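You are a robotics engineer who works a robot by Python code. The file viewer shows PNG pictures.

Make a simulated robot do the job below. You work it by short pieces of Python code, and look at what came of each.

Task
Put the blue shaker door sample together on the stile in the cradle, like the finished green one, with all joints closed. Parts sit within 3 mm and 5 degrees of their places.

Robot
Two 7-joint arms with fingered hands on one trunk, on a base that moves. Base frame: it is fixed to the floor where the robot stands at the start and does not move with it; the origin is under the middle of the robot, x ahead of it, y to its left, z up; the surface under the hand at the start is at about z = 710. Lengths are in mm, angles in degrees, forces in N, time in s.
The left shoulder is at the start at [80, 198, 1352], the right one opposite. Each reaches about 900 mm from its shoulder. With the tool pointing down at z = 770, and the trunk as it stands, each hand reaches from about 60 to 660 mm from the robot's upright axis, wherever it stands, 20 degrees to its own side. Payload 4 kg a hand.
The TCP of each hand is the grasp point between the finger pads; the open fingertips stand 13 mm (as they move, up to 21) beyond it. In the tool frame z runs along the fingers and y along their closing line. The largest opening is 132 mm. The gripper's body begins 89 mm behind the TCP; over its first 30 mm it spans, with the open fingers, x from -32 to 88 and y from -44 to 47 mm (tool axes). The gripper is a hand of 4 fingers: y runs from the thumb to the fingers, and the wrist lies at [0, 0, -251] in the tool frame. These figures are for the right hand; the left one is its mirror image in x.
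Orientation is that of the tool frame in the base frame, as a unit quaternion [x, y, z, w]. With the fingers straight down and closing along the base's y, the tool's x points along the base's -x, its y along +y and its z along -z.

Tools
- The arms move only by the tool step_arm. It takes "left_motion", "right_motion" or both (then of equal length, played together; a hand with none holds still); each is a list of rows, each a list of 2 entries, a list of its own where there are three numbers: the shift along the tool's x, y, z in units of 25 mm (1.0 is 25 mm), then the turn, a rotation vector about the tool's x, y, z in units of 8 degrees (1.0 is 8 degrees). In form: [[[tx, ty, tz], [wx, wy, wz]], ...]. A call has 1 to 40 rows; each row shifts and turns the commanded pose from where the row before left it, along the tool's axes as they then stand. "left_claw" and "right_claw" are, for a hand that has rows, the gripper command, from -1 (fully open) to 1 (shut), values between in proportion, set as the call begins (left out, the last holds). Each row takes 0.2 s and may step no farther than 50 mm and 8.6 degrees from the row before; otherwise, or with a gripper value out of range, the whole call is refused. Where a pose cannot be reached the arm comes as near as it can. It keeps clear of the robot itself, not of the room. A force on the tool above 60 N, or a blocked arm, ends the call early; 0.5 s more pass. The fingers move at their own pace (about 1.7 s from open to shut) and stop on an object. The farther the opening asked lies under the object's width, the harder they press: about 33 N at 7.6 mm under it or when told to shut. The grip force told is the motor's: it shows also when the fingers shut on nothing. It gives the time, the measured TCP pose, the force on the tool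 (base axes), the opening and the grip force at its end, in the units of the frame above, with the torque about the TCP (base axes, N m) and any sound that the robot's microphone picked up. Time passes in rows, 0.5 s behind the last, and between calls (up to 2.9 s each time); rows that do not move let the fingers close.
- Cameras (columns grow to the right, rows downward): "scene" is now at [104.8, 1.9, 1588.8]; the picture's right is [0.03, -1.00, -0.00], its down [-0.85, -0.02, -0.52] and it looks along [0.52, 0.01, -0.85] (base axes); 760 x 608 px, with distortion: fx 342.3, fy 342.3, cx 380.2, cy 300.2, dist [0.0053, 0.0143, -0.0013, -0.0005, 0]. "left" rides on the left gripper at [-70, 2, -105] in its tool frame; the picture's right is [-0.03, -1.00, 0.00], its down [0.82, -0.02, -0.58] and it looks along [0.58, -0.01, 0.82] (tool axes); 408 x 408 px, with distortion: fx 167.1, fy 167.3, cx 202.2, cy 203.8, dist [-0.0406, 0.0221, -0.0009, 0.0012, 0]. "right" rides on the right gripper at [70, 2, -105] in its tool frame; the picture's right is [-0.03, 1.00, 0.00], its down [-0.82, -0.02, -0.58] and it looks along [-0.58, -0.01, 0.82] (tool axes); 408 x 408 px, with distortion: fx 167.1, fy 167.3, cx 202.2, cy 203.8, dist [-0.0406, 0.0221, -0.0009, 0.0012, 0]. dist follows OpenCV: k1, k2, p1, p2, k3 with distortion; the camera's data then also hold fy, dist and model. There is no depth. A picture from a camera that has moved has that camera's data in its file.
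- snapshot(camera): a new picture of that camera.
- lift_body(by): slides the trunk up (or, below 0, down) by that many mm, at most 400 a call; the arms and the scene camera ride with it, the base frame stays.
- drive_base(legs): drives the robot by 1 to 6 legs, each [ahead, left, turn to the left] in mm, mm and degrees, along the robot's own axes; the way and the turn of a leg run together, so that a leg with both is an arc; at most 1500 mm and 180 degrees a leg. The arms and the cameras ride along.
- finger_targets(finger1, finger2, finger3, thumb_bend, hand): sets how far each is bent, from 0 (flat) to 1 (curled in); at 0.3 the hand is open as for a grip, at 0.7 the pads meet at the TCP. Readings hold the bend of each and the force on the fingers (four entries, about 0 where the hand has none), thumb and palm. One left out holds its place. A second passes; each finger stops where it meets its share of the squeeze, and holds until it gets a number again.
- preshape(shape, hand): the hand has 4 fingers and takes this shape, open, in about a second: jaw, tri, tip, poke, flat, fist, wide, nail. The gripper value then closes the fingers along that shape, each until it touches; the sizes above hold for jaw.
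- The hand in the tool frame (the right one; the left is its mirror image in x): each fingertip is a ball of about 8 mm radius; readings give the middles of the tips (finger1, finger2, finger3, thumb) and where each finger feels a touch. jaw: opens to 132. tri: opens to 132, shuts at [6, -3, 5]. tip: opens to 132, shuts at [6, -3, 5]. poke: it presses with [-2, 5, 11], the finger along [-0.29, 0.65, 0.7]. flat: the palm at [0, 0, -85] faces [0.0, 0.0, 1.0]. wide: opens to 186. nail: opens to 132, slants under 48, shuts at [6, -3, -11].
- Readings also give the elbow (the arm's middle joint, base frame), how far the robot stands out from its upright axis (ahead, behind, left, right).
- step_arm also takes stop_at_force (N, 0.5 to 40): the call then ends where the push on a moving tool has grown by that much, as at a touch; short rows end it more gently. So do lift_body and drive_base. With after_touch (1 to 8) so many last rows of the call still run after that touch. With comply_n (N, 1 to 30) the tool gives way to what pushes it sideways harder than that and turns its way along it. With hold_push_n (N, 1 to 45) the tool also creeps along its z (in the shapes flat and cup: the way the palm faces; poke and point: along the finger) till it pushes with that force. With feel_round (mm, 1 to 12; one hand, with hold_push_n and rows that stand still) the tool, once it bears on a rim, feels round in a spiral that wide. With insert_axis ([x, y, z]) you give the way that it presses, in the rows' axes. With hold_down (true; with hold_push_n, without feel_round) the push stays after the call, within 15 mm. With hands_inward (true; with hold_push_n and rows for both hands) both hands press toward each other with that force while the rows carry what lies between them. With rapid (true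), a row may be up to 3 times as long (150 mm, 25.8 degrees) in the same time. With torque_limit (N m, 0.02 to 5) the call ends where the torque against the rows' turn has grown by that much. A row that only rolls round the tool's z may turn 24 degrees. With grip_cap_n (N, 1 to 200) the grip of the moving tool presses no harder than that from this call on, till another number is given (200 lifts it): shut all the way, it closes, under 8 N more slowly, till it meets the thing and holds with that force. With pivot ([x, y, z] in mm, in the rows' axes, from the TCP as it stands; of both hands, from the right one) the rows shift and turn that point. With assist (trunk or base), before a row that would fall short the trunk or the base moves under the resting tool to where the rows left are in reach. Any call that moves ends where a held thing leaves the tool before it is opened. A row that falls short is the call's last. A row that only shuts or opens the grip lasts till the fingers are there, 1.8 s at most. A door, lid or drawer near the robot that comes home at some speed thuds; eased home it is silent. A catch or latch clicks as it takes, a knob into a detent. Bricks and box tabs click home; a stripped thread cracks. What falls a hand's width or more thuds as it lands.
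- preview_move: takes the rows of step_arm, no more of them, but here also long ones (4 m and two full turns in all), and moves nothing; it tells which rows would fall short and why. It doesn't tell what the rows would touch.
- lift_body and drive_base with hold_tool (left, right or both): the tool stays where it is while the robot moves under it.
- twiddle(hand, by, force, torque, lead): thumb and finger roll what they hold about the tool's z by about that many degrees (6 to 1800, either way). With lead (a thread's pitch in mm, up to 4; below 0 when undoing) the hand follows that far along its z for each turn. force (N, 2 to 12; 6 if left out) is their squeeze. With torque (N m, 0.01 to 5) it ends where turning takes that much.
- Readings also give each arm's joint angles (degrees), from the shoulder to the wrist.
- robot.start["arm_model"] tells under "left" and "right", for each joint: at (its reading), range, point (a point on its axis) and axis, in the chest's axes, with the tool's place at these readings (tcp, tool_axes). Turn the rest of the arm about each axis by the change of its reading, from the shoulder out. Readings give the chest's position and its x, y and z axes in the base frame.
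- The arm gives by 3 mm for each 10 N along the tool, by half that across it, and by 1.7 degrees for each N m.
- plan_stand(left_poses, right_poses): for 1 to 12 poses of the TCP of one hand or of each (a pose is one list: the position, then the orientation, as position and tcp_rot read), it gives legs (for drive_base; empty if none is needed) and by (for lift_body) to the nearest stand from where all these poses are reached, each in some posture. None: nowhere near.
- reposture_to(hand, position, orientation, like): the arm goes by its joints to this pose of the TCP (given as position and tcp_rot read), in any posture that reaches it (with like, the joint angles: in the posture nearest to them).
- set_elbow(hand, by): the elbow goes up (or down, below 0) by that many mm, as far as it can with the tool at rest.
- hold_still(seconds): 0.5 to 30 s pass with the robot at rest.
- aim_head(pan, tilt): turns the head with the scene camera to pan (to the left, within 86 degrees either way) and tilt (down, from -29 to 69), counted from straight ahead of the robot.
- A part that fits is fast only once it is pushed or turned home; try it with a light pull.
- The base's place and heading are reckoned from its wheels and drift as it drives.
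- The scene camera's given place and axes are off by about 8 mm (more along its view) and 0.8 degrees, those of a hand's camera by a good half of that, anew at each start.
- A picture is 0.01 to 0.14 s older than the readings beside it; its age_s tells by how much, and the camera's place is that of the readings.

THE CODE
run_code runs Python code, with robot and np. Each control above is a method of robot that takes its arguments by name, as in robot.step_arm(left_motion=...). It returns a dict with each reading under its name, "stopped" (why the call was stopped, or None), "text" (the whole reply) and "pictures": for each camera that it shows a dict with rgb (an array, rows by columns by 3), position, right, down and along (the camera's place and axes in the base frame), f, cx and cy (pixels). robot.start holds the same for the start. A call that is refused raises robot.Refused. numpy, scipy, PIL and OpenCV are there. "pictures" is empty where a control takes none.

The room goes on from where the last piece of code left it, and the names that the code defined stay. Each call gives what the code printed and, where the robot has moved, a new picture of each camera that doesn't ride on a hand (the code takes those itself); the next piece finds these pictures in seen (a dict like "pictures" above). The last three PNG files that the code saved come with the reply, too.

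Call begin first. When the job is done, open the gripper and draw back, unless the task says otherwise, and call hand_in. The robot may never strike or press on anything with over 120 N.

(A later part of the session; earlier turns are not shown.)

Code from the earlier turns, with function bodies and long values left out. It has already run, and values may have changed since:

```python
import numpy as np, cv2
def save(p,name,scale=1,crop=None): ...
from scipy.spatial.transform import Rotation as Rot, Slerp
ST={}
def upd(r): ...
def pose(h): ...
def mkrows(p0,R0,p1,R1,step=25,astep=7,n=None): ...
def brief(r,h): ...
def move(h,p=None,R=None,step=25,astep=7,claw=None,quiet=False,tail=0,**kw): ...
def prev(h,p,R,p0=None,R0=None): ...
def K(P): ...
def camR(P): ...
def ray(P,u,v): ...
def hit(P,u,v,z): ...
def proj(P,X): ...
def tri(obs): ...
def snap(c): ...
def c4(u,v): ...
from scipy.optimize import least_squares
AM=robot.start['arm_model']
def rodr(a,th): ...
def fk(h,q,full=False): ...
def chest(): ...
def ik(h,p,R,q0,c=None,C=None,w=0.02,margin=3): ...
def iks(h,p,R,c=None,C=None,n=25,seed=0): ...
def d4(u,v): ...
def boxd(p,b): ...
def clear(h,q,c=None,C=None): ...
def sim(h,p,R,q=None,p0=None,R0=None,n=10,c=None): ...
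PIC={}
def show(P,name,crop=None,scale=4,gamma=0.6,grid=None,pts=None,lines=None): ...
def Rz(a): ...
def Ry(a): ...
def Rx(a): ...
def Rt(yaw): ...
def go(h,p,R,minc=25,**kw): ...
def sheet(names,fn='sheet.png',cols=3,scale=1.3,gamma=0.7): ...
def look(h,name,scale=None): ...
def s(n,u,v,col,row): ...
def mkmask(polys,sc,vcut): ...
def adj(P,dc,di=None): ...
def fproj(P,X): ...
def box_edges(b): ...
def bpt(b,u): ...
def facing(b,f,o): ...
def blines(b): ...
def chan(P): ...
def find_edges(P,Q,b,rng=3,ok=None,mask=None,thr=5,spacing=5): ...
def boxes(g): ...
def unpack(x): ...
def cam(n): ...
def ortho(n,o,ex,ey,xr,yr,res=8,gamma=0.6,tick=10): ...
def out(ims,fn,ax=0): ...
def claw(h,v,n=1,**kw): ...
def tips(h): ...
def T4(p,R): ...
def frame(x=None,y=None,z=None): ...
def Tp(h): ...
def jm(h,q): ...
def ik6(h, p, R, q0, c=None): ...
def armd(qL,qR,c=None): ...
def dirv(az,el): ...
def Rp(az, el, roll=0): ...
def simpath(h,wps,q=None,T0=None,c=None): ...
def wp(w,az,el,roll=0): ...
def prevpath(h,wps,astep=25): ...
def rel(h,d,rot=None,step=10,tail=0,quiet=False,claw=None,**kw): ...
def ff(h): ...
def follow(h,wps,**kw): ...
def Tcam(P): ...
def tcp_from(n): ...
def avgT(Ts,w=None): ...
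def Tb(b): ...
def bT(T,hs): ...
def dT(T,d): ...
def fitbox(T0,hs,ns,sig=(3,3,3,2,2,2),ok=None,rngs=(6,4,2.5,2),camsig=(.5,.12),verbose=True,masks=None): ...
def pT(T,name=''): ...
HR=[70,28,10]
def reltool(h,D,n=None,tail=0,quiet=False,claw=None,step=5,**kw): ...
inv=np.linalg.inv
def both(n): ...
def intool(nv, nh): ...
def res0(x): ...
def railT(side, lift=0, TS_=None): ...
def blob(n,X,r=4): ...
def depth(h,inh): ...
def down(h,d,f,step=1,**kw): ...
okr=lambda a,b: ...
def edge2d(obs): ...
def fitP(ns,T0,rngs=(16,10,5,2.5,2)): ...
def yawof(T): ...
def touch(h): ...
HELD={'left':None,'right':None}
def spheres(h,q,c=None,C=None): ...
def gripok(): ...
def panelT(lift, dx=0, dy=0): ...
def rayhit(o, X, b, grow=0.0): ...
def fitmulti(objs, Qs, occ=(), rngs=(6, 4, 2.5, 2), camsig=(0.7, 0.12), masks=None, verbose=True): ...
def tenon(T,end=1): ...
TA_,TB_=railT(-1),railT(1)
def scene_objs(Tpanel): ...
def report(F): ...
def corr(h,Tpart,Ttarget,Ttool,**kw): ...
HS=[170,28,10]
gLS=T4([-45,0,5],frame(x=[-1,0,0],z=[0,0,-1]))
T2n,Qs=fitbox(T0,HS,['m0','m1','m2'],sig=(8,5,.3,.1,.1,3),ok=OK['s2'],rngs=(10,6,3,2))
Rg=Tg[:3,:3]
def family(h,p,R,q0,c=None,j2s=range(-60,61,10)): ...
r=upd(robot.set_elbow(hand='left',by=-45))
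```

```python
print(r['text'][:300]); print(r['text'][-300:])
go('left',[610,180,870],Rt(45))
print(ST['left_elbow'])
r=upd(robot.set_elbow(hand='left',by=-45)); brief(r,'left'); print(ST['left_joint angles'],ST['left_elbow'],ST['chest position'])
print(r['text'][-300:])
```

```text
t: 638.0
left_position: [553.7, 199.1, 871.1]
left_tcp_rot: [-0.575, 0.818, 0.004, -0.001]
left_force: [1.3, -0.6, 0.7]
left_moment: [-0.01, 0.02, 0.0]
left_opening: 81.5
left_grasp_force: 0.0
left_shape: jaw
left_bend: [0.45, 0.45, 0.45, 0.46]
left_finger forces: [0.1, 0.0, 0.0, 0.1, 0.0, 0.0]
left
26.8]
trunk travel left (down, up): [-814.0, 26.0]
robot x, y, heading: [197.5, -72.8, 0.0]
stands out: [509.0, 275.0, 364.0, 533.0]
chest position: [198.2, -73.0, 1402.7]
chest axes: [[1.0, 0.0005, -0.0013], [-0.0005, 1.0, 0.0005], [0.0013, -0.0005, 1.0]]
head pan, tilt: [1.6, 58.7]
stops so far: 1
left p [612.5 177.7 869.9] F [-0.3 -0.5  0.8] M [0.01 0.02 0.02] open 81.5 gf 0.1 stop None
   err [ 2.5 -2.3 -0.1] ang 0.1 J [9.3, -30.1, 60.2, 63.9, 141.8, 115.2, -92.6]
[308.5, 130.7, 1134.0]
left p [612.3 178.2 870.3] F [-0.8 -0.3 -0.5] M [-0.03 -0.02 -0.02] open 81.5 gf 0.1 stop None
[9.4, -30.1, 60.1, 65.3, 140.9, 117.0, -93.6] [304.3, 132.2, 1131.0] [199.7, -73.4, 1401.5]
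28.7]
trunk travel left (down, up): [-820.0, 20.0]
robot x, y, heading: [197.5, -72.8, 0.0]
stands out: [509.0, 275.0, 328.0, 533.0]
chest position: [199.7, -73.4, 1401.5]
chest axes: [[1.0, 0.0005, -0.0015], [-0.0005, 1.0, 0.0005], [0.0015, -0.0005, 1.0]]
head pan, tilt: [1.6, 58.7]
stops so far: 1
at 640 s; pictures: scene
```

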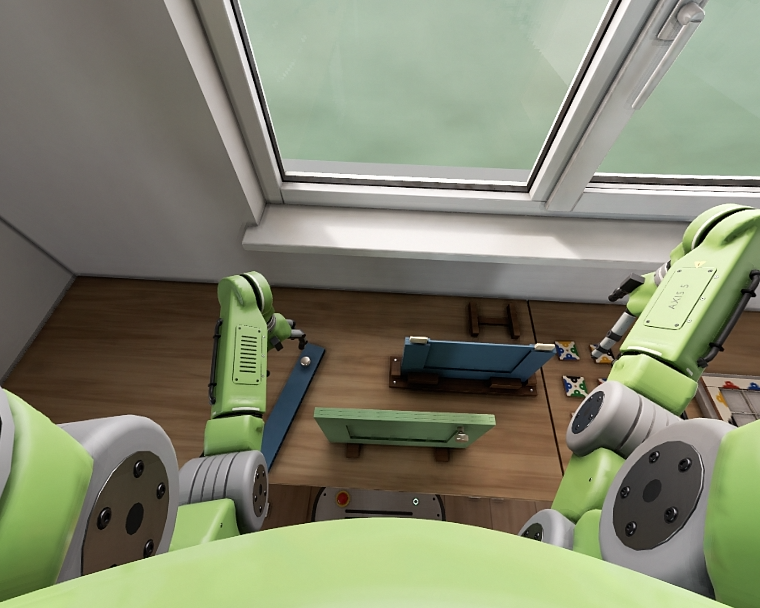

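```python
c2=np.array([113,-73,1402.])
q=simpath('left',[([493,187,810],Rg),([493,187,724],Rg),([493,187,810],Rg)],T0=(np.array([528,178,870.]),Rt(45)),c=c2)
HELD['left']=(inv(gLS),HS,10)
WS=[([545,245,900],Rt(0)),wp([500,245,1150],40,-65,40),wp([470,240,1075],50,-35,60),wp([460,235,1005],48,0,75),wp([460,230,975],20,15,90),wp([460,225,975],-5,12,90),([695,140,985],Rp(-20,0,90))]
q=simpath('left',WS,q=q,T0=(np.array([493,187,810.]),Rg),c=c2)
HELD['left']=None
ThL=T4(*WS[-1]); Th=ThL@inv(gLS); print(Th)
gRS=T4([22,8,0],frame(x=[1,0,0],z=[0,-1,0])); TR=Th@gRS; print(TR[:3,3]); print(np.round(TR[:3,:3],2),np.round(Rt(70),2))
qr=simpath('right',[([560,-300,1100],Rt(70)),(TR[:3,3]+[0,0,70],TR[:3,:3]),(TR[:3,3],TR[:3,:3])],T0=(np.array([535,-518,1039.]),Rt(60)),c=c2)
```

```text
sim left [493. 187. 810.] q [  12.  -34.   59.   60.  148.  102. -150.] maxerr 0 {'green': (51, 'kn')}
sim left [493. 187. 724.] q [  12.  -23.   44.   51.  155.   85. -143.] maxerr 0 {'green': (53, 'kn'), 'table': (42, 'kn')}
sim left [493. 187. 810.] q [  12.  -34.   59.   60.  148.  102. -150.] maxerr 0 {'green': (53, 'kn'), 'table': (52, 'kn')}
sim left [545. 245. 900.] q [  19.  -26.   68.   55.  139.  120. -150.] maxerr 0 {'green': (64, 'kn')}
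sim left [581.26 313.19 922.52] q [  21.  -32.   61.   71.  145.   91. -138.] maxerr 0 {'sill': (52, 'part')}
sim left [602.16 397.5  931.03] q [  23.  -31.   47.   75.  134.   51. -122.] maxerr 0 {'sill': (52, 'part')}
sim left [ 627.95  421.53 1005.  ] q [ 22. -17.  18.  82.  69.  31. -68.] maxerr 0 {'sill': (57, 'part')}
sim left [ 687.83  312.92 1039.96] q [ 21.  -8.   1.  86. -11.  29.  -4.] maxerr 0 {'sill': (73, 'part')}
sim left [ 704.58  203.6  1027.19] q [ 21. -10.   4.  85. -59.  39.  39.] maxerr 0 {}
sim left [695. 140. 985.] q [ 21. -12.   9.  84. -92.  48.  64.] maxerr 0 {'railB': (44, 'part'), 'door': (44, 'part')}
[[ -0.34   0.    -0.94 684.31]
 [ -0.94   0.     0.34  96.  ]
 [  0.     1.     0.   985.  ]
 [  0.     0.     0.     1.  ]]
[676.78  75.33 993.  ]
[[-0.34 -0.94 -0.  ]
 [-0.94  0.34 -0.  ]
 [ 0.    0.   -1.  ]] [[-0.34 -0.94  0.  ]
 [-0.94  0.34  0.  ]
 [ 0.    0.   -1.  ]]
sim right [ 560. -300. 1100.] q [  5. -30.  92.  58. 108. 161. -56.] maxerr 25 {}
sim right [ 676.78   75.33 1063.  ] q [-35.  47.  21.  38. 129. 136.   4.] maxerr 17 {}
sim right [676.78  75.33 993.  ] q [-35.  48.  11.  39. 138. 122.  14.] maxerr 0 {}
at 640 s; pictures: none, as the robot has not moved
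```

```python
look('scene','d0s'); both('d0')
r=upd(robot.drive_base(legs=[[-85,0,0]])); print(r['stopped'],ST['robot x, y, heading'],ST['chest position'])
brief(r,'left'); brief(r,'right')
look('scene','d1s'); both('d1')
Tf,Qs=fitbox(T2n,HS,['d1l'],sig=(6,6,.3,.2,.2,2),ok=None)
print(Tf[:3,3],yawof(Tf))
Tf0,Q0=fitbox(T2n,HS,['d0l'],sig=(6,6,.3,.2,.2,2),ok=None)
print(Tf0[:3,3],yawof(Tf0))
out([show(Qs[0],'z',None,2,0.8,lines=blines(bT(Tf,HS))),show(cam('d1r'),'z',None,2,0.8,lines=blines(bT(TA_,HR))+blines(bT(TB_,HR)))],'z.png')
```

```text
None [112.2, -71.3, 0.0] [109.0, -73.8, 1402.1]
left p [523.6 179.8 870.2] F [ 0.5 -0.2  0.6] M [0.01 0.03 0.01] open 81.5 gf 0.0 stop None
right p [ 531.6 -519.6 1039.7] F [-0.9  0.   0.5] M [0.   0.01 0.  ] open 131.9 gf 0.0 stop None
fit d [ 1.17  0.82 -0.28 -0.07  0.08 -0.11] sd [0.93 0.74 0.27 0.2  0.18 0.14] [(261, 0.19)]
[537.61 174.02 719.85] -17.03568071117983
fit d [ 0.63 -0.99 -0.21 -0.01  0.16 -0.34] sd [0.81 0.83 0.29 0.2  0.19 0.19] [(184, 0.39)]
[536.56 172.45 719.92] -17.265538408940248
at 642 s; pictures: scene, z.png
```

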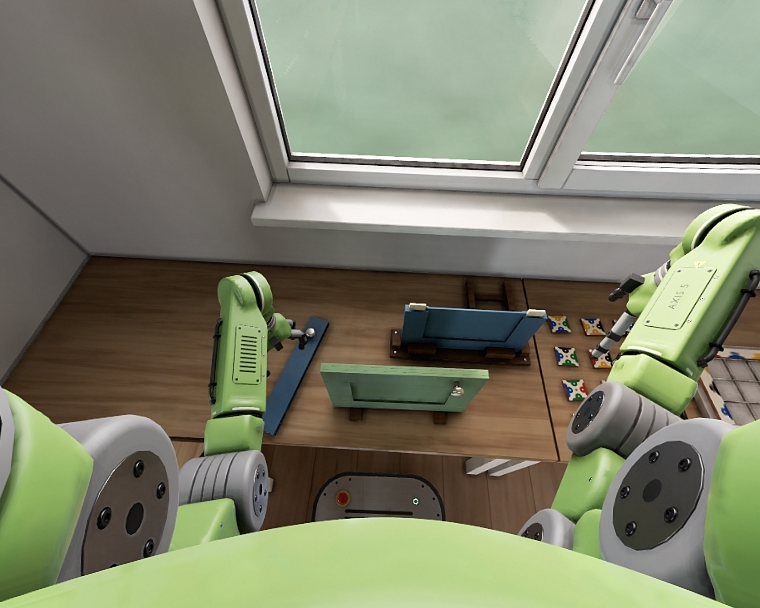

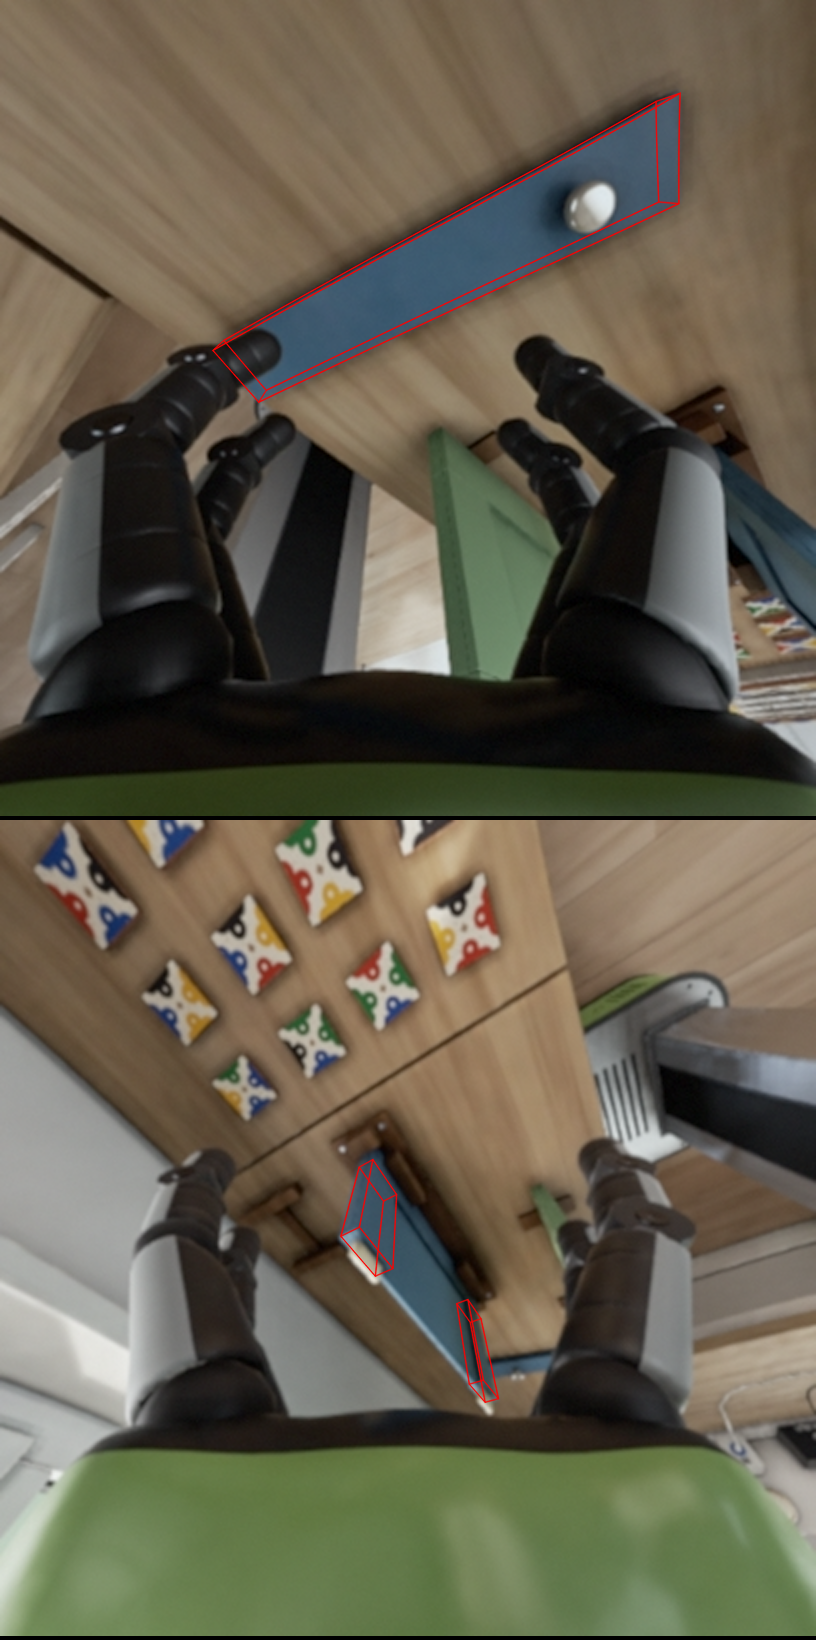

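```python
T2n=Tf.copy(); T2n[2,3]=720.2; T2n[:3,:3]=Rz(yawof(Tf)); Tg=T2n@gLS; Rg=Tg[:3,:3]
follow('left',[([Tg[0,3],Tg[1,3],820],Rg),([Tg[0,3],Tg[1,3],765],Rg)],claw=-0.27)
look('left','k1')
Tf,Qs=fitbox(T2n,HS,['d1l','k1'],sig=(4,4,.3,.2,.2,2),ok=None)
print(Tf[:3,3],yawof(Tf)); print('in tool',(inv(tcp_from('k1'))@Tf)[:3,3], (inv(Tp('left'))@Tf)[:3,3])
out([show(Qs[1],'z',None,2.2,0.8,lines=blines(bT(Tf,HS)))],'z.png')
```

```text
left p [496.9 186.6 819.1] F [-0.4  0.2  1.1] M [-0.04 -0.01  0.01] open 81.5 gf 0.1 stop None
   err [ 2.32 -0.61 -0.9 ] ang 0.5 J [11.7, -34.1, 59.6, 59.6, 147.9, 103.1, -151.3]
   clearance (55, 'green', 'kn')
left p [496.1 187.4 765.1] F [-0.1 -0.4  0.1] M [0.   0.02 0.  ] open 81.5 gf 0.1 stop None
   err [1.52 0.19 0.1 ] ang 0.4 J [11.8, -27.9, 51.6, 52.6, 153.1, 91.0, -145.6]
   clearance (55, 'green', 'kn')
fit d [ 0.85  0.28  0.21 -0.06  0.06  0.04] sd [0.74 0.46 0.25 0.19 0.16 0.1 ] [(260, 0.21), (172, 0.24)]
[538.5  174.04 720.41] -16.998300832116033
in tool [-45.96  -0.    44.53] [-44.62  -0.51  44.53]
at 645 s; pictures: scene, z.png
```

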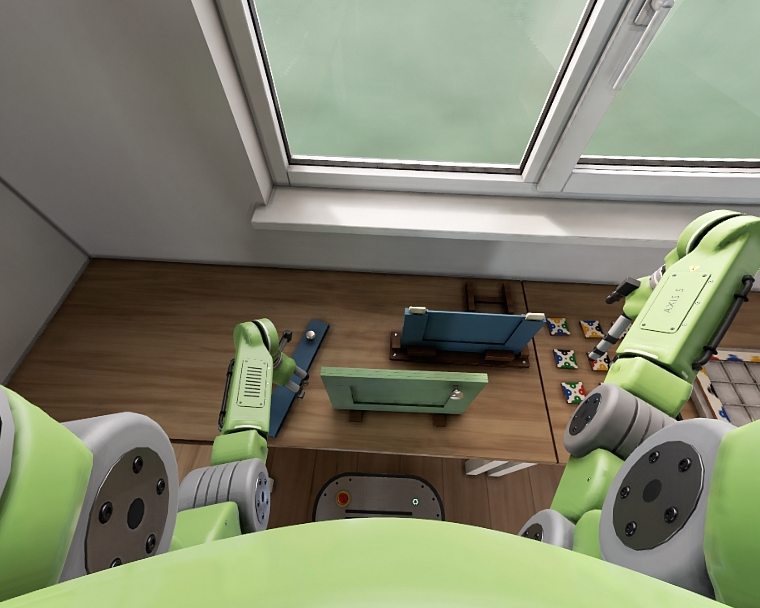

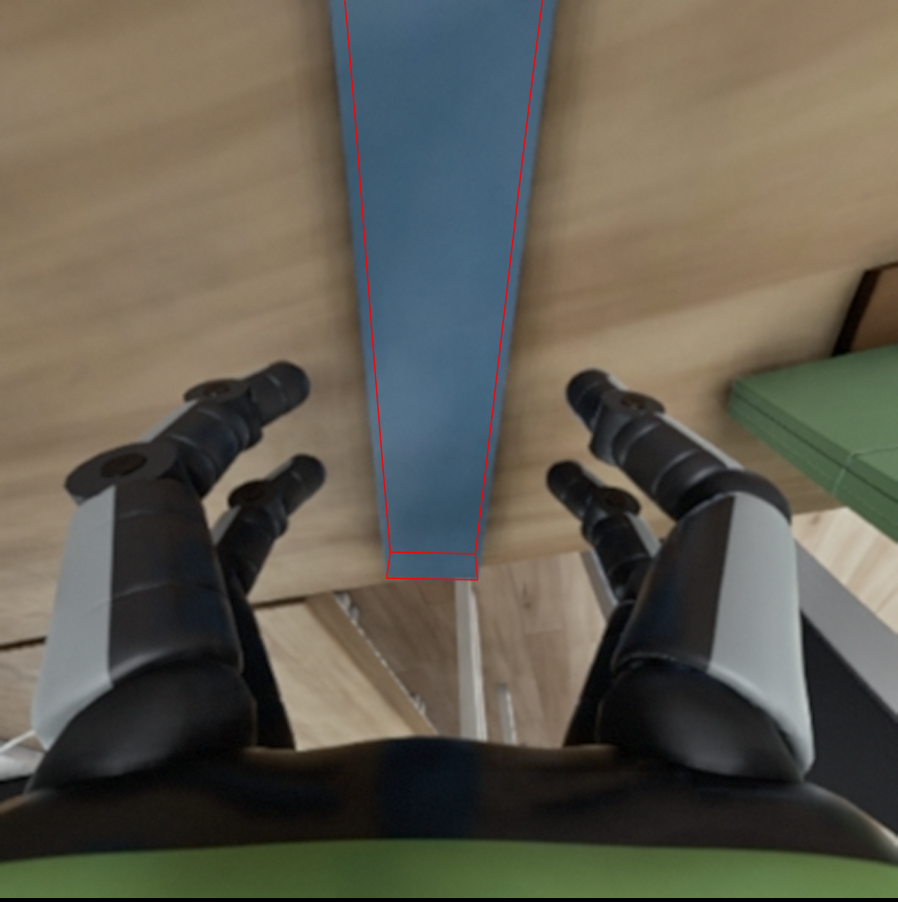

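```python
r=rel('left',[0,0,-33],step=8,stop_at_force=6)
if not r['stopped']:
    down('left',12,3)
    rel('left',[0,0,1],step=1)
    r=claw('left',0.0,2); brief(r,'left')
    r=claw('left',1,3); brief(r,'left'); print(ST['left_finger forces'],ST['left_fingertips'])
```

```text
left p [495.4 187.5 732.6] F [-0.3 -0.5  0. ] M [-0.02  0.02 -0.01] open 81.5 gf 0.0 stop None
z [496.2, 188.1, 723.3] F [0.9, -0.7, 2.4] M [0.02, -0.05, -0.02] | stopped in row 11 (left hand): the force on the tool changed by as muc []
left p [494.6 186.9 724.5] F [0.3 0.5 1.5] M [-0.01  0.   -0.01] open 83.4 gf 0.1 stop None
left p [495.1 187.  724.7] F [0.5 0.6 0.6] M [-0.01  0.03 -0.02] open 65.4 gf 0.1 stop None
left p [494.9 186.9 724.2] F [ 0.5 -0.4  0.2] M [0.05 0.03 0.  ] open 48.2 gf 33.0 stop None
[34.3, 33.8, 32.3, 0.1, 32.5, 0.0] [[-18.2, 33.2, 4.2], [17.9, 33.3, 4.8], [18.0, -30.1, 3.5], [-18.4, -31.4, 4.4]]
at 654 s; pictures: scene
```

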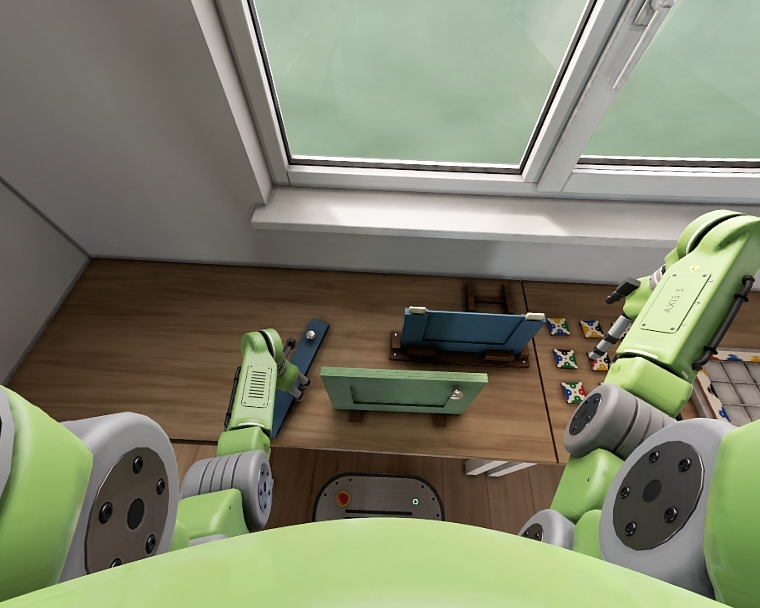

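```python
rel('left',[0,0,15],step=3,tail=2); print(ST['left_mean force'],ST['left_finger forces'],ST['left_fingertips'])
look('left','k2'); look('scene','k2s')
T0=tcp_from('k2')@inv(gLS)
Tf,Qs=fitbox(T0,HS,['k2'],sig=(3,3,3,3,4,2),ok=None)
gL=inv(tcp_from('k2'))@Tf; print(gL)
out([show(Qs[0],'z',None,2.2,0.8,lines=blines(bT(Tf,HS)))],'z.png')
```

```text
left p [496.5 187.5 739.2] F [ 0.  -0.2 -2.5] M [0.06 0.16 0.03] open 48.2 gf 32.9 stop None
[0.05, -0.21, -2.45] [34.7, 34.3, 33.1, 0.1, 32.6, 0.1] [[-18.2, 33.2, 4.2], [17.9, 33.3, 4.8], [18.0, -30.1, 3.5], [-18.4, -31.4, 4.4]]
fit d [ 2.45  0.01  2.98  0.17  0.05 -0.01] sd [1.05 0.54 0.52 0.84 0.2  0.13] [(164, 0.07)]
[[ -1.    -0.    -0.   -47.45]
 [ -0.     1.    -0.     0.01]
 [  0.    -0.    -1.     2.02]
 [  0.     0.     0.     1.  ]]
at 655 s; pictures: scene, z.png
```

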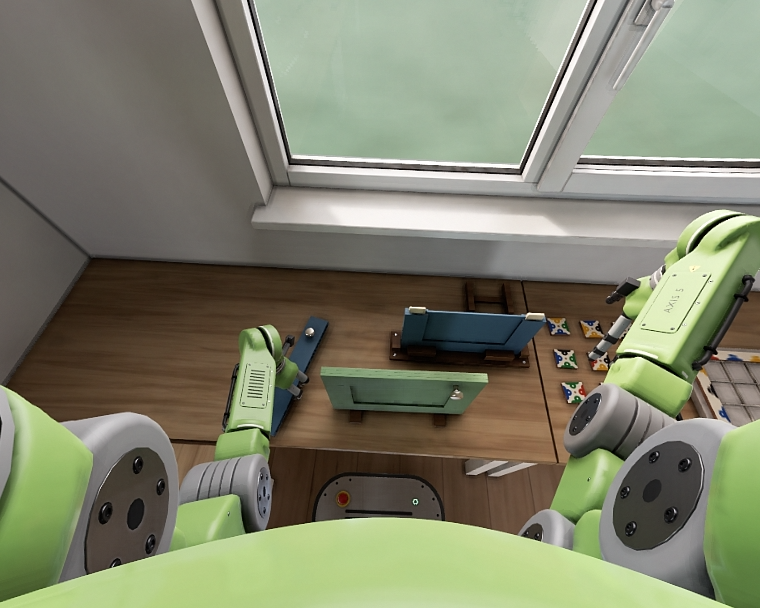

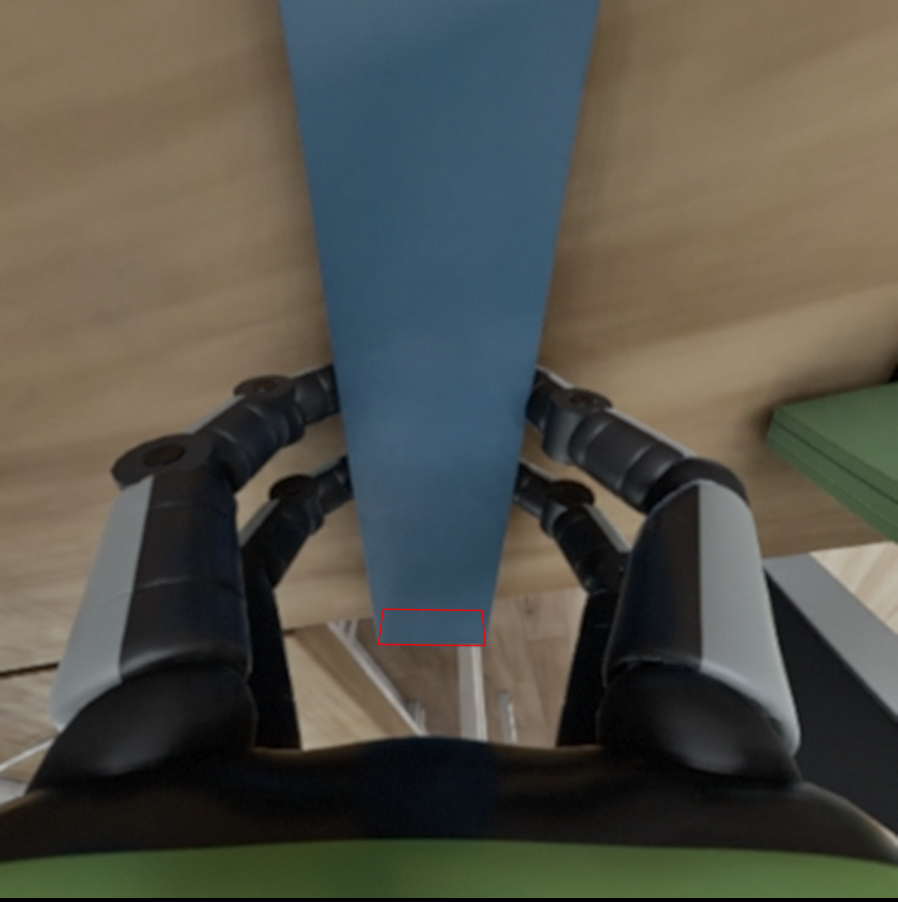

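```python
HELD['left']=(gL,HS,10)
p,R=pose('left')
go('left',[p[0],p[1],810],R,minc=10,step=12)
prevpath('left',WS)
follow('left',WS[:3],astep=5,step=20)
look('scene','k3s'); look('left','k3')
out([show(PIC['k3'],'z',None,1.5,0.8)],'z.png')
```

```text
left p [493.8 187.5 810.6] F [-0.9  0.4 -2.7] M [0.01 0.08 0.02] open 48.2 gf 32.6 stop None
   err [-2.7  0.   0.6] ang 0.1 J [11.8, -33.3, 58.1, 57.0, 150.1, 98.0, -148.4]
13 every row is in reach
left p [546.1 244.1 899.4] F [-0.7  0.9 -2.6] M [0.   0.14 0.03] open 48.2 gf 32.6 stop None
   err [ 1.1 -0.9 -0.6] ang 0.2 J [18.7, -25.6, 66.9, 53.0, 141.5, 115.7, -147.4]
left p [583.1 314.6 923.9] F [-0.2  0.8 -1.8] M [ 0.01  0.13 -0.03] open 47.9 gf 32.7 stop None
   err [1.84 1.41 1.38] ang 0.3 J [21.6, -32.5, 60.9, 69.2, 146.6, 87.4, -136.4]
   clearance (53, 'sill', 'part')
left p [601.6 397.6 930.1] F [-0.3 -1.1 -2.9] M [0.05 0.08 0.02] open 47.9 gf 32.9 stop None
   err [-0.56  0.1  -0.93] ang 0.3 J [22.9, -30.7, 46.3, 72.2, 133.4, 47.8, -119.3]
   clearance (59, 'sill', 'part')
at 662 s; pictures: scene, z.png
```

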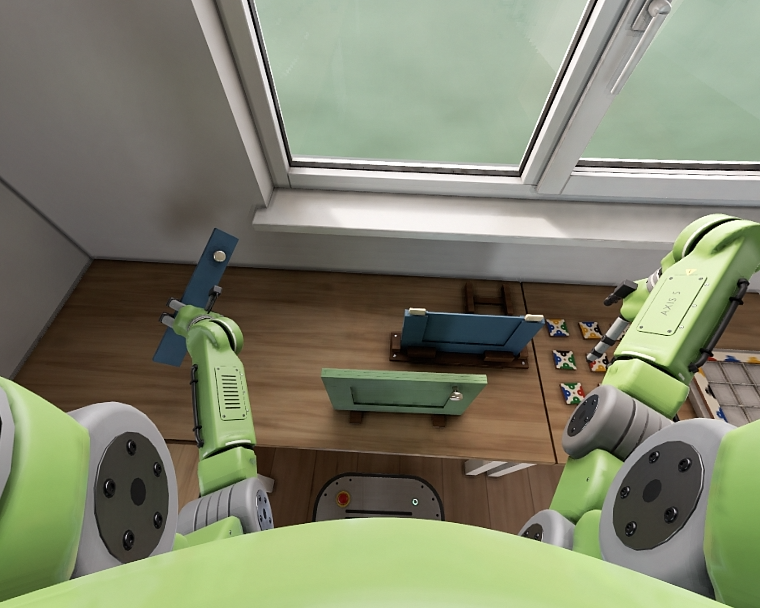

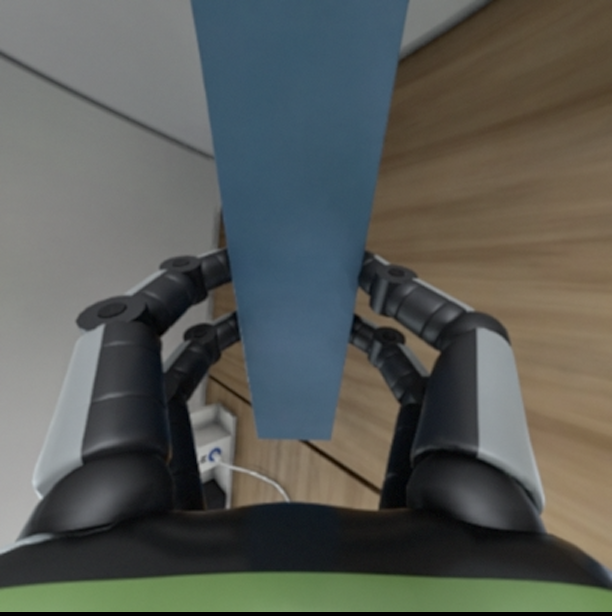

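```python
follow('left',WS[3:],astep=5,step=20)
look('scene','k4s'); look('left','k4')
Tf,Qs=fitbox(tcp_from('k4')@gL,HS,['k4'],sig=(3,3,3,3,4,2),ok=None)
print(inv(tcp_from('k4'))@Tf); print(Tf); print(ST['chest position'])
out([show(Qs[0],'z',None,1.5,0.8,lines=blines(bT(Tf,HS)))],'z.png')
```

```text
left p [ 625.2  421.8 1006.8] F [-0.3  0.4 -3.3] M [0.08 0.08 0.03] open 48.1 gf 33.1 stop None
   err [-2.75  0.27  1.8 ] ang 0.4 J [22.4, -15.9, 16.6, 79.9, 62.7, 31.8, -62.0]
left p [ 688.4  312.3 1042. ] F [ 0.   0.1 -3.6] M [ 0.09  0.06 -0.01] open 48.1 gf 33.3 stop None
   err [ 0.57 -0.62  2.04] ang 0.2 J [21.1, -8.3, 3.5, 81.2, -10.2, 33.4, -6.6]
left p [ 703.6  202.7 1025. ] F [-0.4 -1.  -3.3] M [0.14 0.   0.  ] open 47.9 gf 32.8 stop None
   err [-0.98 -0.9  -2.19] ang 0.2 J [20.5, -9.9, 6.3, 79.3, -56.2, 42.4, 33.7]
left p [695.8 139.6 983.5] F [-0.3 -0.5 -2.4] M [ 0.16 -0.05  0.02] open 48.1 gf 32.4 stop None
   err [ 0.8 -0.4 -1.5] ang 0.1 J [21.0, -12.6, 11.3, 78.4, -88.6, 49.9, 57.5]
   clearance (44, 'door', 'part')
fit d [-1.07 -0.34 -0.84 -0.26 -0.09 -0.27] sd [1.09 0.55 0.54 0.81 0.2  0.13] [(118, 0.07)]
[[ -1.    -0.     0.   -46.38]
 [ -0.     1.     0.    -0.33]
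 [ -0.     0.    -1.     2.86]
 [  0.     0.     0.     1.  ]]
[[ -0.34   0.    -0.94 681.92]
 [ -0.94  -0.     0.34  96.59]
 [ -0.     1.     0.   982.74]
 [  0.     0.     0.     1.  ]]
[114.0, -72.6, 1419.2]
at 670 s; pictures: scene, z.png
```

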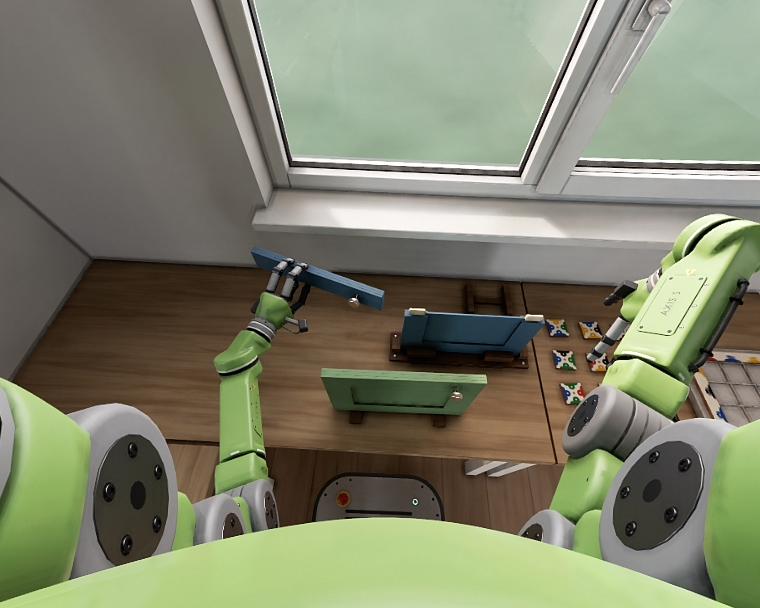

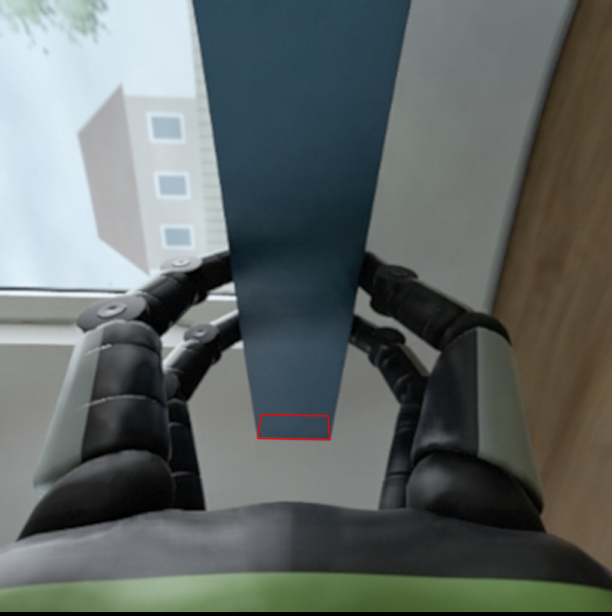

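```python
gL=avgT([gL,inv(tcp_from('k4'))@Tf]); HELD['left']=(gL,HS,10)
Th=Tp('left')@gL
TR=Th@gRS; pR=TR[:3,3]; RR_=Rt(70)
WRa=[([600,-300,1050],Rt(70)),([640,-50,1055],Rt(70)),(pR+[0,0,55],RR_),(pR,RR_)]
prevpath('right',WRa)
qr=simpath('right',WRa); print(armd(ST['left_joint angles'],qr))
c3=np.array([185,-73,1419.])
qr=simpath('right',WRa,c=c3,T0=(np.array([604,-519,1040.]),Rt(60)))
ql=simpath('left',[pose('left')],c=c3); print(armd(ql,qr,c3))
```

```text
10 every row is in reach
sim right [ 600. -300. 1050.] q [  4. -21.  88.  43. 124. 142. -40.] maxerr 0 {}
sim right [ 640.  -50. 1055.] q [-26.   9.  64.  36. 126. 140.  -8.] maxerr 0 {}
sim right [ 674.39   74.03 1046.34] q [-35.  43.  31.  26. 137. 124.  12.] maxerr 0 {}
sim right [674.39  74.03 991.34] q [-35.  44.  22.  27. 143. 114.  18.] maxerr 0 {}
12.67177938919265
sim right [ 600. -300. 1050.] q [  5. -41.  92.  62. 119. 149. -46.] maxerr 0 {}
sim right [ 640.  -50. 1055.] q [-30.  -8.  72.  50. 116. 152. -13.] maxerr 0 {}
sim right [ 674.39   74.03 1046.34] q [-40.  23.  44.  42. 126. 140.   6.] maxerr 0 {}
sim right [674.39  74.03 991.34] q [-40.  24.  34.  45. 133. 129.  13.] maxerr 0 {}
sim left [695.8 139.6 983.5] q [ 27. -24.  12.  88. -92.  57.  56.] maxerr 0 {'railB': (42, 'part'), 'door': (42, 'part')}
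12.935604544225704
at 670 s; pictures: scene
```

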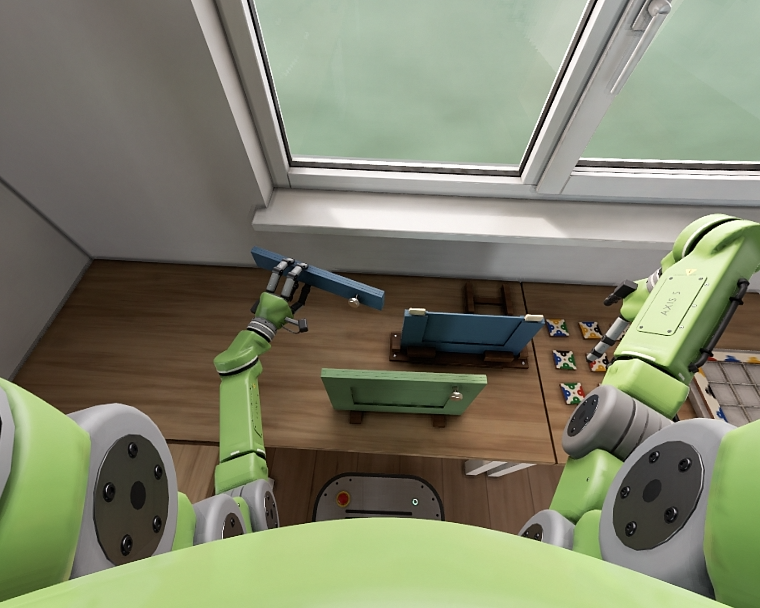

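```python
follow('right',WRa[:1],claw=0.0); both('h0')
follow('right',[([640,-90,1055],Rt(70))]); both('h1')
follow('right',[(pR+[0,0,52],RR_)]); both('h2')
Th=tcp_from('h2l')@gL
Tf,Qs=fitbox(Th,HS,['h1r','h2r','h2l'],sig=(4,4,4,2,2,2),ok=None)
print(Tf); print('in right tool',inv(tcp_from('h2r'))@Tf)
out([show(Qs[0],'z',None,2,0.8,lines=blines(bT(Tf,HS))),show(Qs[1],'z',None,2,0.8,lines=blines(bT(Tf,HS)))],'z.png',1)
```

```text
right p [ 600.1 -300.8 1050.7] F [ 0.1 -0.6 -0.2] M [0.04 0.02 0.  ] open 65.2 gf 0.0 stop None
   err [ 0.1 -0.8  0.7] ang 0.3 J [4.2, -20.5, 86.6, 45.6, 121.8, 145.4, -42.1]
right p [ 639.4  -89.9 1054.2] F [ 0.1  0.5 -0.3] M [0.02 0.02 0.01] open 65.2 gf 0.1 stop None
   err [-0.6  0.1 -0.8] ang 0.4 J [-22.1, 3.4, 65.8, 42.1, 122.8, 144.1, -15.3]
right p [ 674.4   73.6 1043.8] F [-0.5 -0.8  0.1] M [ 0.    0.01 -0.01] open 65.2 gf 0.1 stop None
   err [ 0.01 -0.43  0.46] ang 0.4 J [-35.5, 42.1, 28.0, 30.8, 135.8, 125.9, 11.4]
fit d [-3.03 -0.5  -2.1  -0.31 -0.04 -0.29] sd [0.72 0.49 0.39 0.27 0.08 0.13] [(208, 0.1), (193, 0.23), (109, 0.2)]
[[ -0.34   0.    -0.94 684.05]
 [ -0.94  -0.01   0.34  98.45]
 [ -0.01   1.     0.   982.42]
 [  0.     0.     0.     1.  ]]
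in right tool [[  1.     0.01   0.   -27.74]
 [ -0.    -0.     1.    -0.56]
 [  0.01  -1.    -0.    62.07]
 [  0.     0.     0.     1.  ]]
at 678 s; pictures: scene, z.png
```

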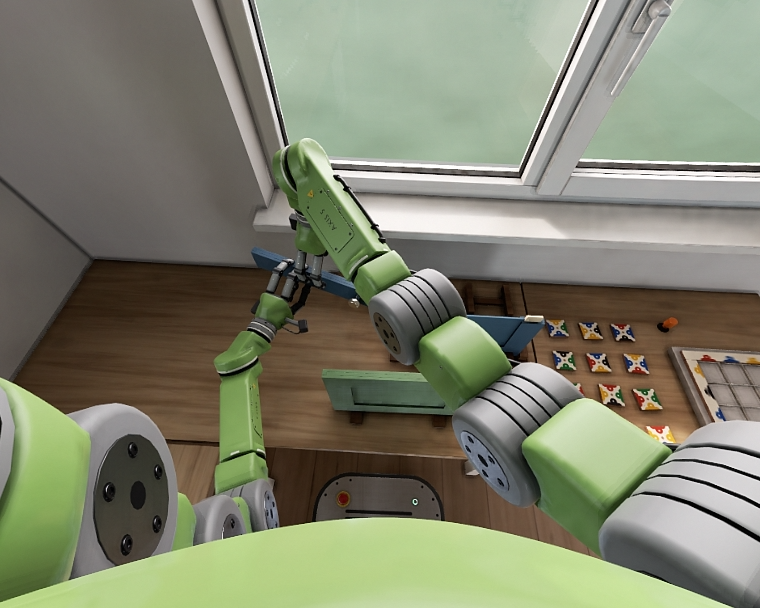

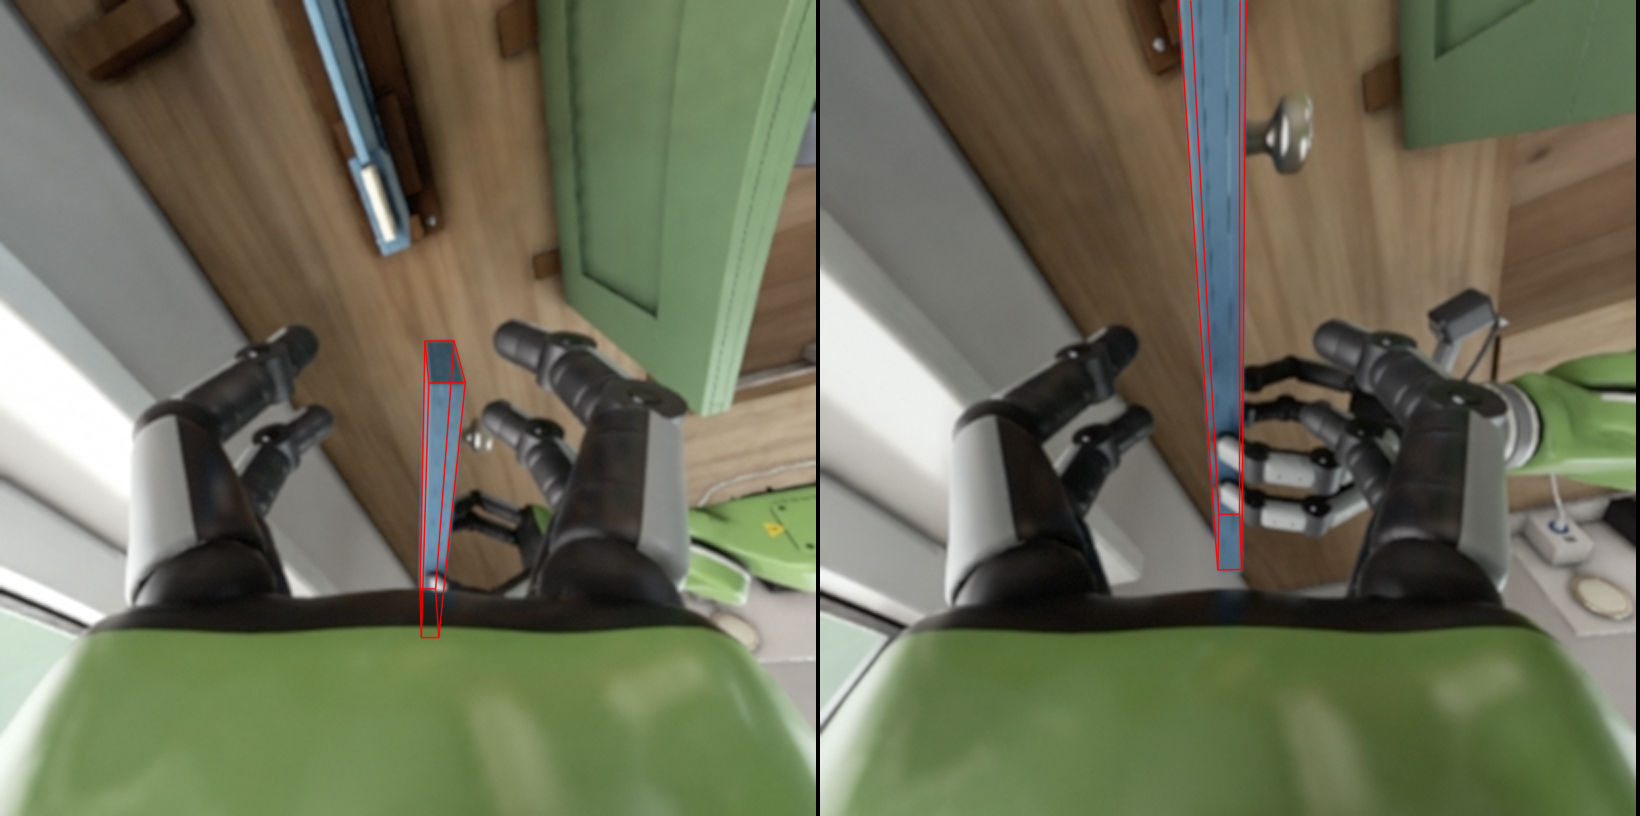

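```python
gRS=T4([22,8,0],frame(x=[1,0,0],z=[0,-1,0]))
Ttool=tcp_from('h2r'); D=inv(Ttool)@Tf@gRS
print(D)
reltool('right',D,step=8,stop_at_force=4,tail=1)
both('h3')
Tf,Qs=fitbox(Tf,HS,['h3r','h3l','h2r'],sig=(3,3,3,1,1,1),ok=None)
print('in right tool',inv(tcp_from('h3r'))@Tf)
Tf1,_=fitbox(Tf,HS,['h3r'],sig=(1,1.5,3,1,1,1),ok=None);print('in right tool',inv(tcp_from('h3r'))@Tf1)
out([show(Qs[0],'z',None,2,0.8,lines=blines(bT(Tf,HS))),show(Qs[1],'z',None,2,0.8,lines=blines(bT(Tf,HS)))],'z.png',1)
```

```text
[[ 1.    0.   -0.01 -5.68]
 [-0.    1.    0.   -0.6 ]
 [ 0.01 -0.    1.   54.26]
 [ 0.    0.    0.    1.  ]]
right p [676.6  78.6 990.1] F [-0.7 -0.1  0.1] M [0.03 0.04 0.01] open 65.2 gf 0.0 stop None
fit d [ 0.92 -0.75 -0.07 -0.76 -0.04  0.03] sd [1.08 0.41 0.43 0.68 0.09 0.14] [(123, 0.12), (96, 0.18), (187, 0.19)]
in right tool [[  1.    -0.01   0.   -19.68]
 [ -0.    -0.01   1.     0.55]
 [ -0.01  -1.    -0.01   8.23]
 [  0.     0.     0.     1.  ]]
fit d [ 0.33 -1.44 -0.79 -0.01 -0.23  0.96] sd [0.98 0.61 0.72 0.97 0.13 0.23] [(131, 0.12)]
in right tool [[  1.    -0.02  -0.   -19.34]
 [  0.    -0.01   1.    -0.22]
 [ -0.02  -1.    -0.01   9.68]
 [  0.     0.     0.     1.  ]]
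at 681 s; pictures: scene, z.png
```

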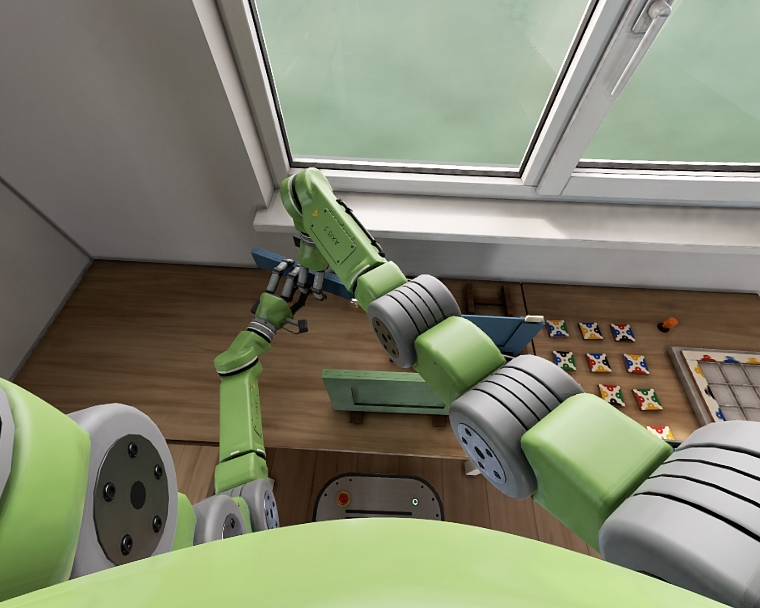

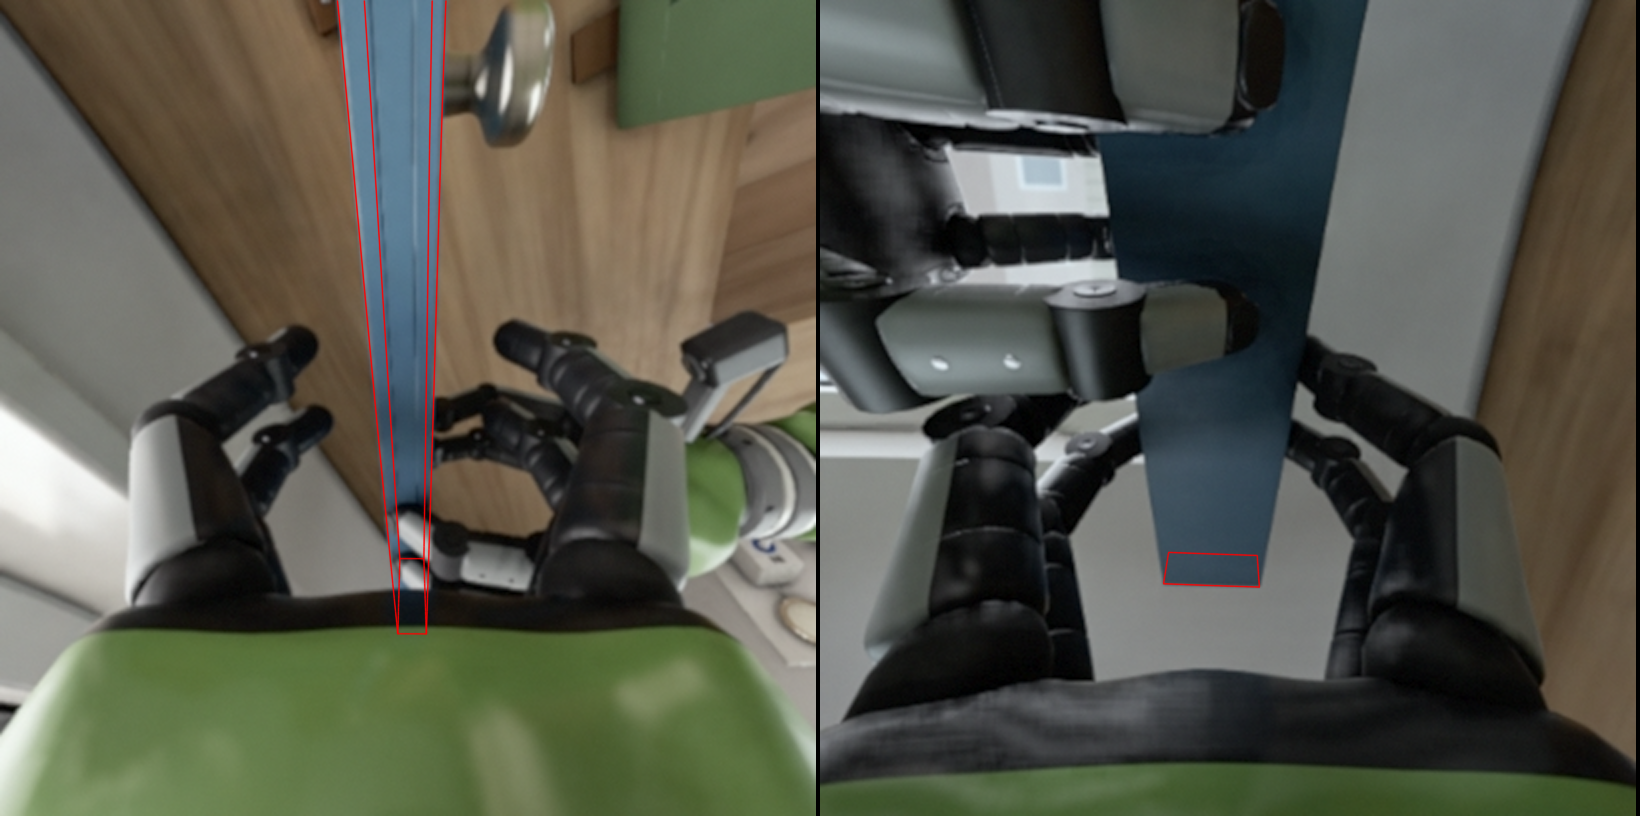

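```python
r=claw('right',0.5,2); brief(r,'right'); brief(r,'left')
r=claw('right',1,3); brief(r,'right'); brief(r,'left'); print(ST['right_finger forces'],ST['right_fingertips'])
both('h4')
Tf,Qs=fitbox(Tf,HS,['h4r','h4l'],sig=(2,2,2,1,1,1),ok=None)
print('in right tool',inv(tcp_from('h4r'))@Tf); print('in left',inv(tcp_from('h4l'))@Tf)
out([show(Qs[0],'z',None,2,0.8,lines=blines(bT(Tf,HS))),show(Qs[1],'z',None,2,0.8,lines=blines(bT(Tf,HS)))],'z.png',1)
```

```text
right p [676.1  78.7 989.7] F [ 0.4  0.3 -0.9] M [-0.01 -0.01  0.01] open 31.6 gf 0.1 stop None
left p [696.6 142.9 984.3] F [-0.4 -0.8 -2.6] M [ 0.1  -0.02  0.  ] open 48.0 gf 33.1 stop None
right p [676.8  79.4 988.9] F [ 0.5  0.4 -0.3] M [-0.01  0.02  0.01] open 14.5 gf 33.3 stop None
left p [696.5 142.8 984.6] F [-0.6 -0.3 -1.6] M [ 0.07 -0.06 -0.03] open 48.0 gf 32.8 stop None
[30.5, 30.9, 29.8, 0.1, 32.0, 0.0] [[17.9, 12.7, 4.3], [-17.7, 12.9, 5.4], [-17.5, -14.8, 4.8], [19.1, -14.6, 3.3]]
fit d [ 0.23  0.83  1.07 -0.21 -0.22  0.23] sd [1.01 0.43 0.47 0.75 0.12 0.13] [(119, 0.15), (98, 0.15)]
in right tool [[  1.    -0.01  -0.   -19.3 ]
 [  0.    -0.02   1.     0.84]
 [ -0.01  -1.    -0.02   7.17]
 [  0.     0.     0.     1.  ]]
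in left [[ -1.    -0.01   0.   -45.66]
 [ -0.01   1.     0.02  -0.62]
 [ -0.     0.02  -1.     4.24]
 [  0.     0.     0.     1.  ]]
at 684 s; pictures: scene, z.png
```

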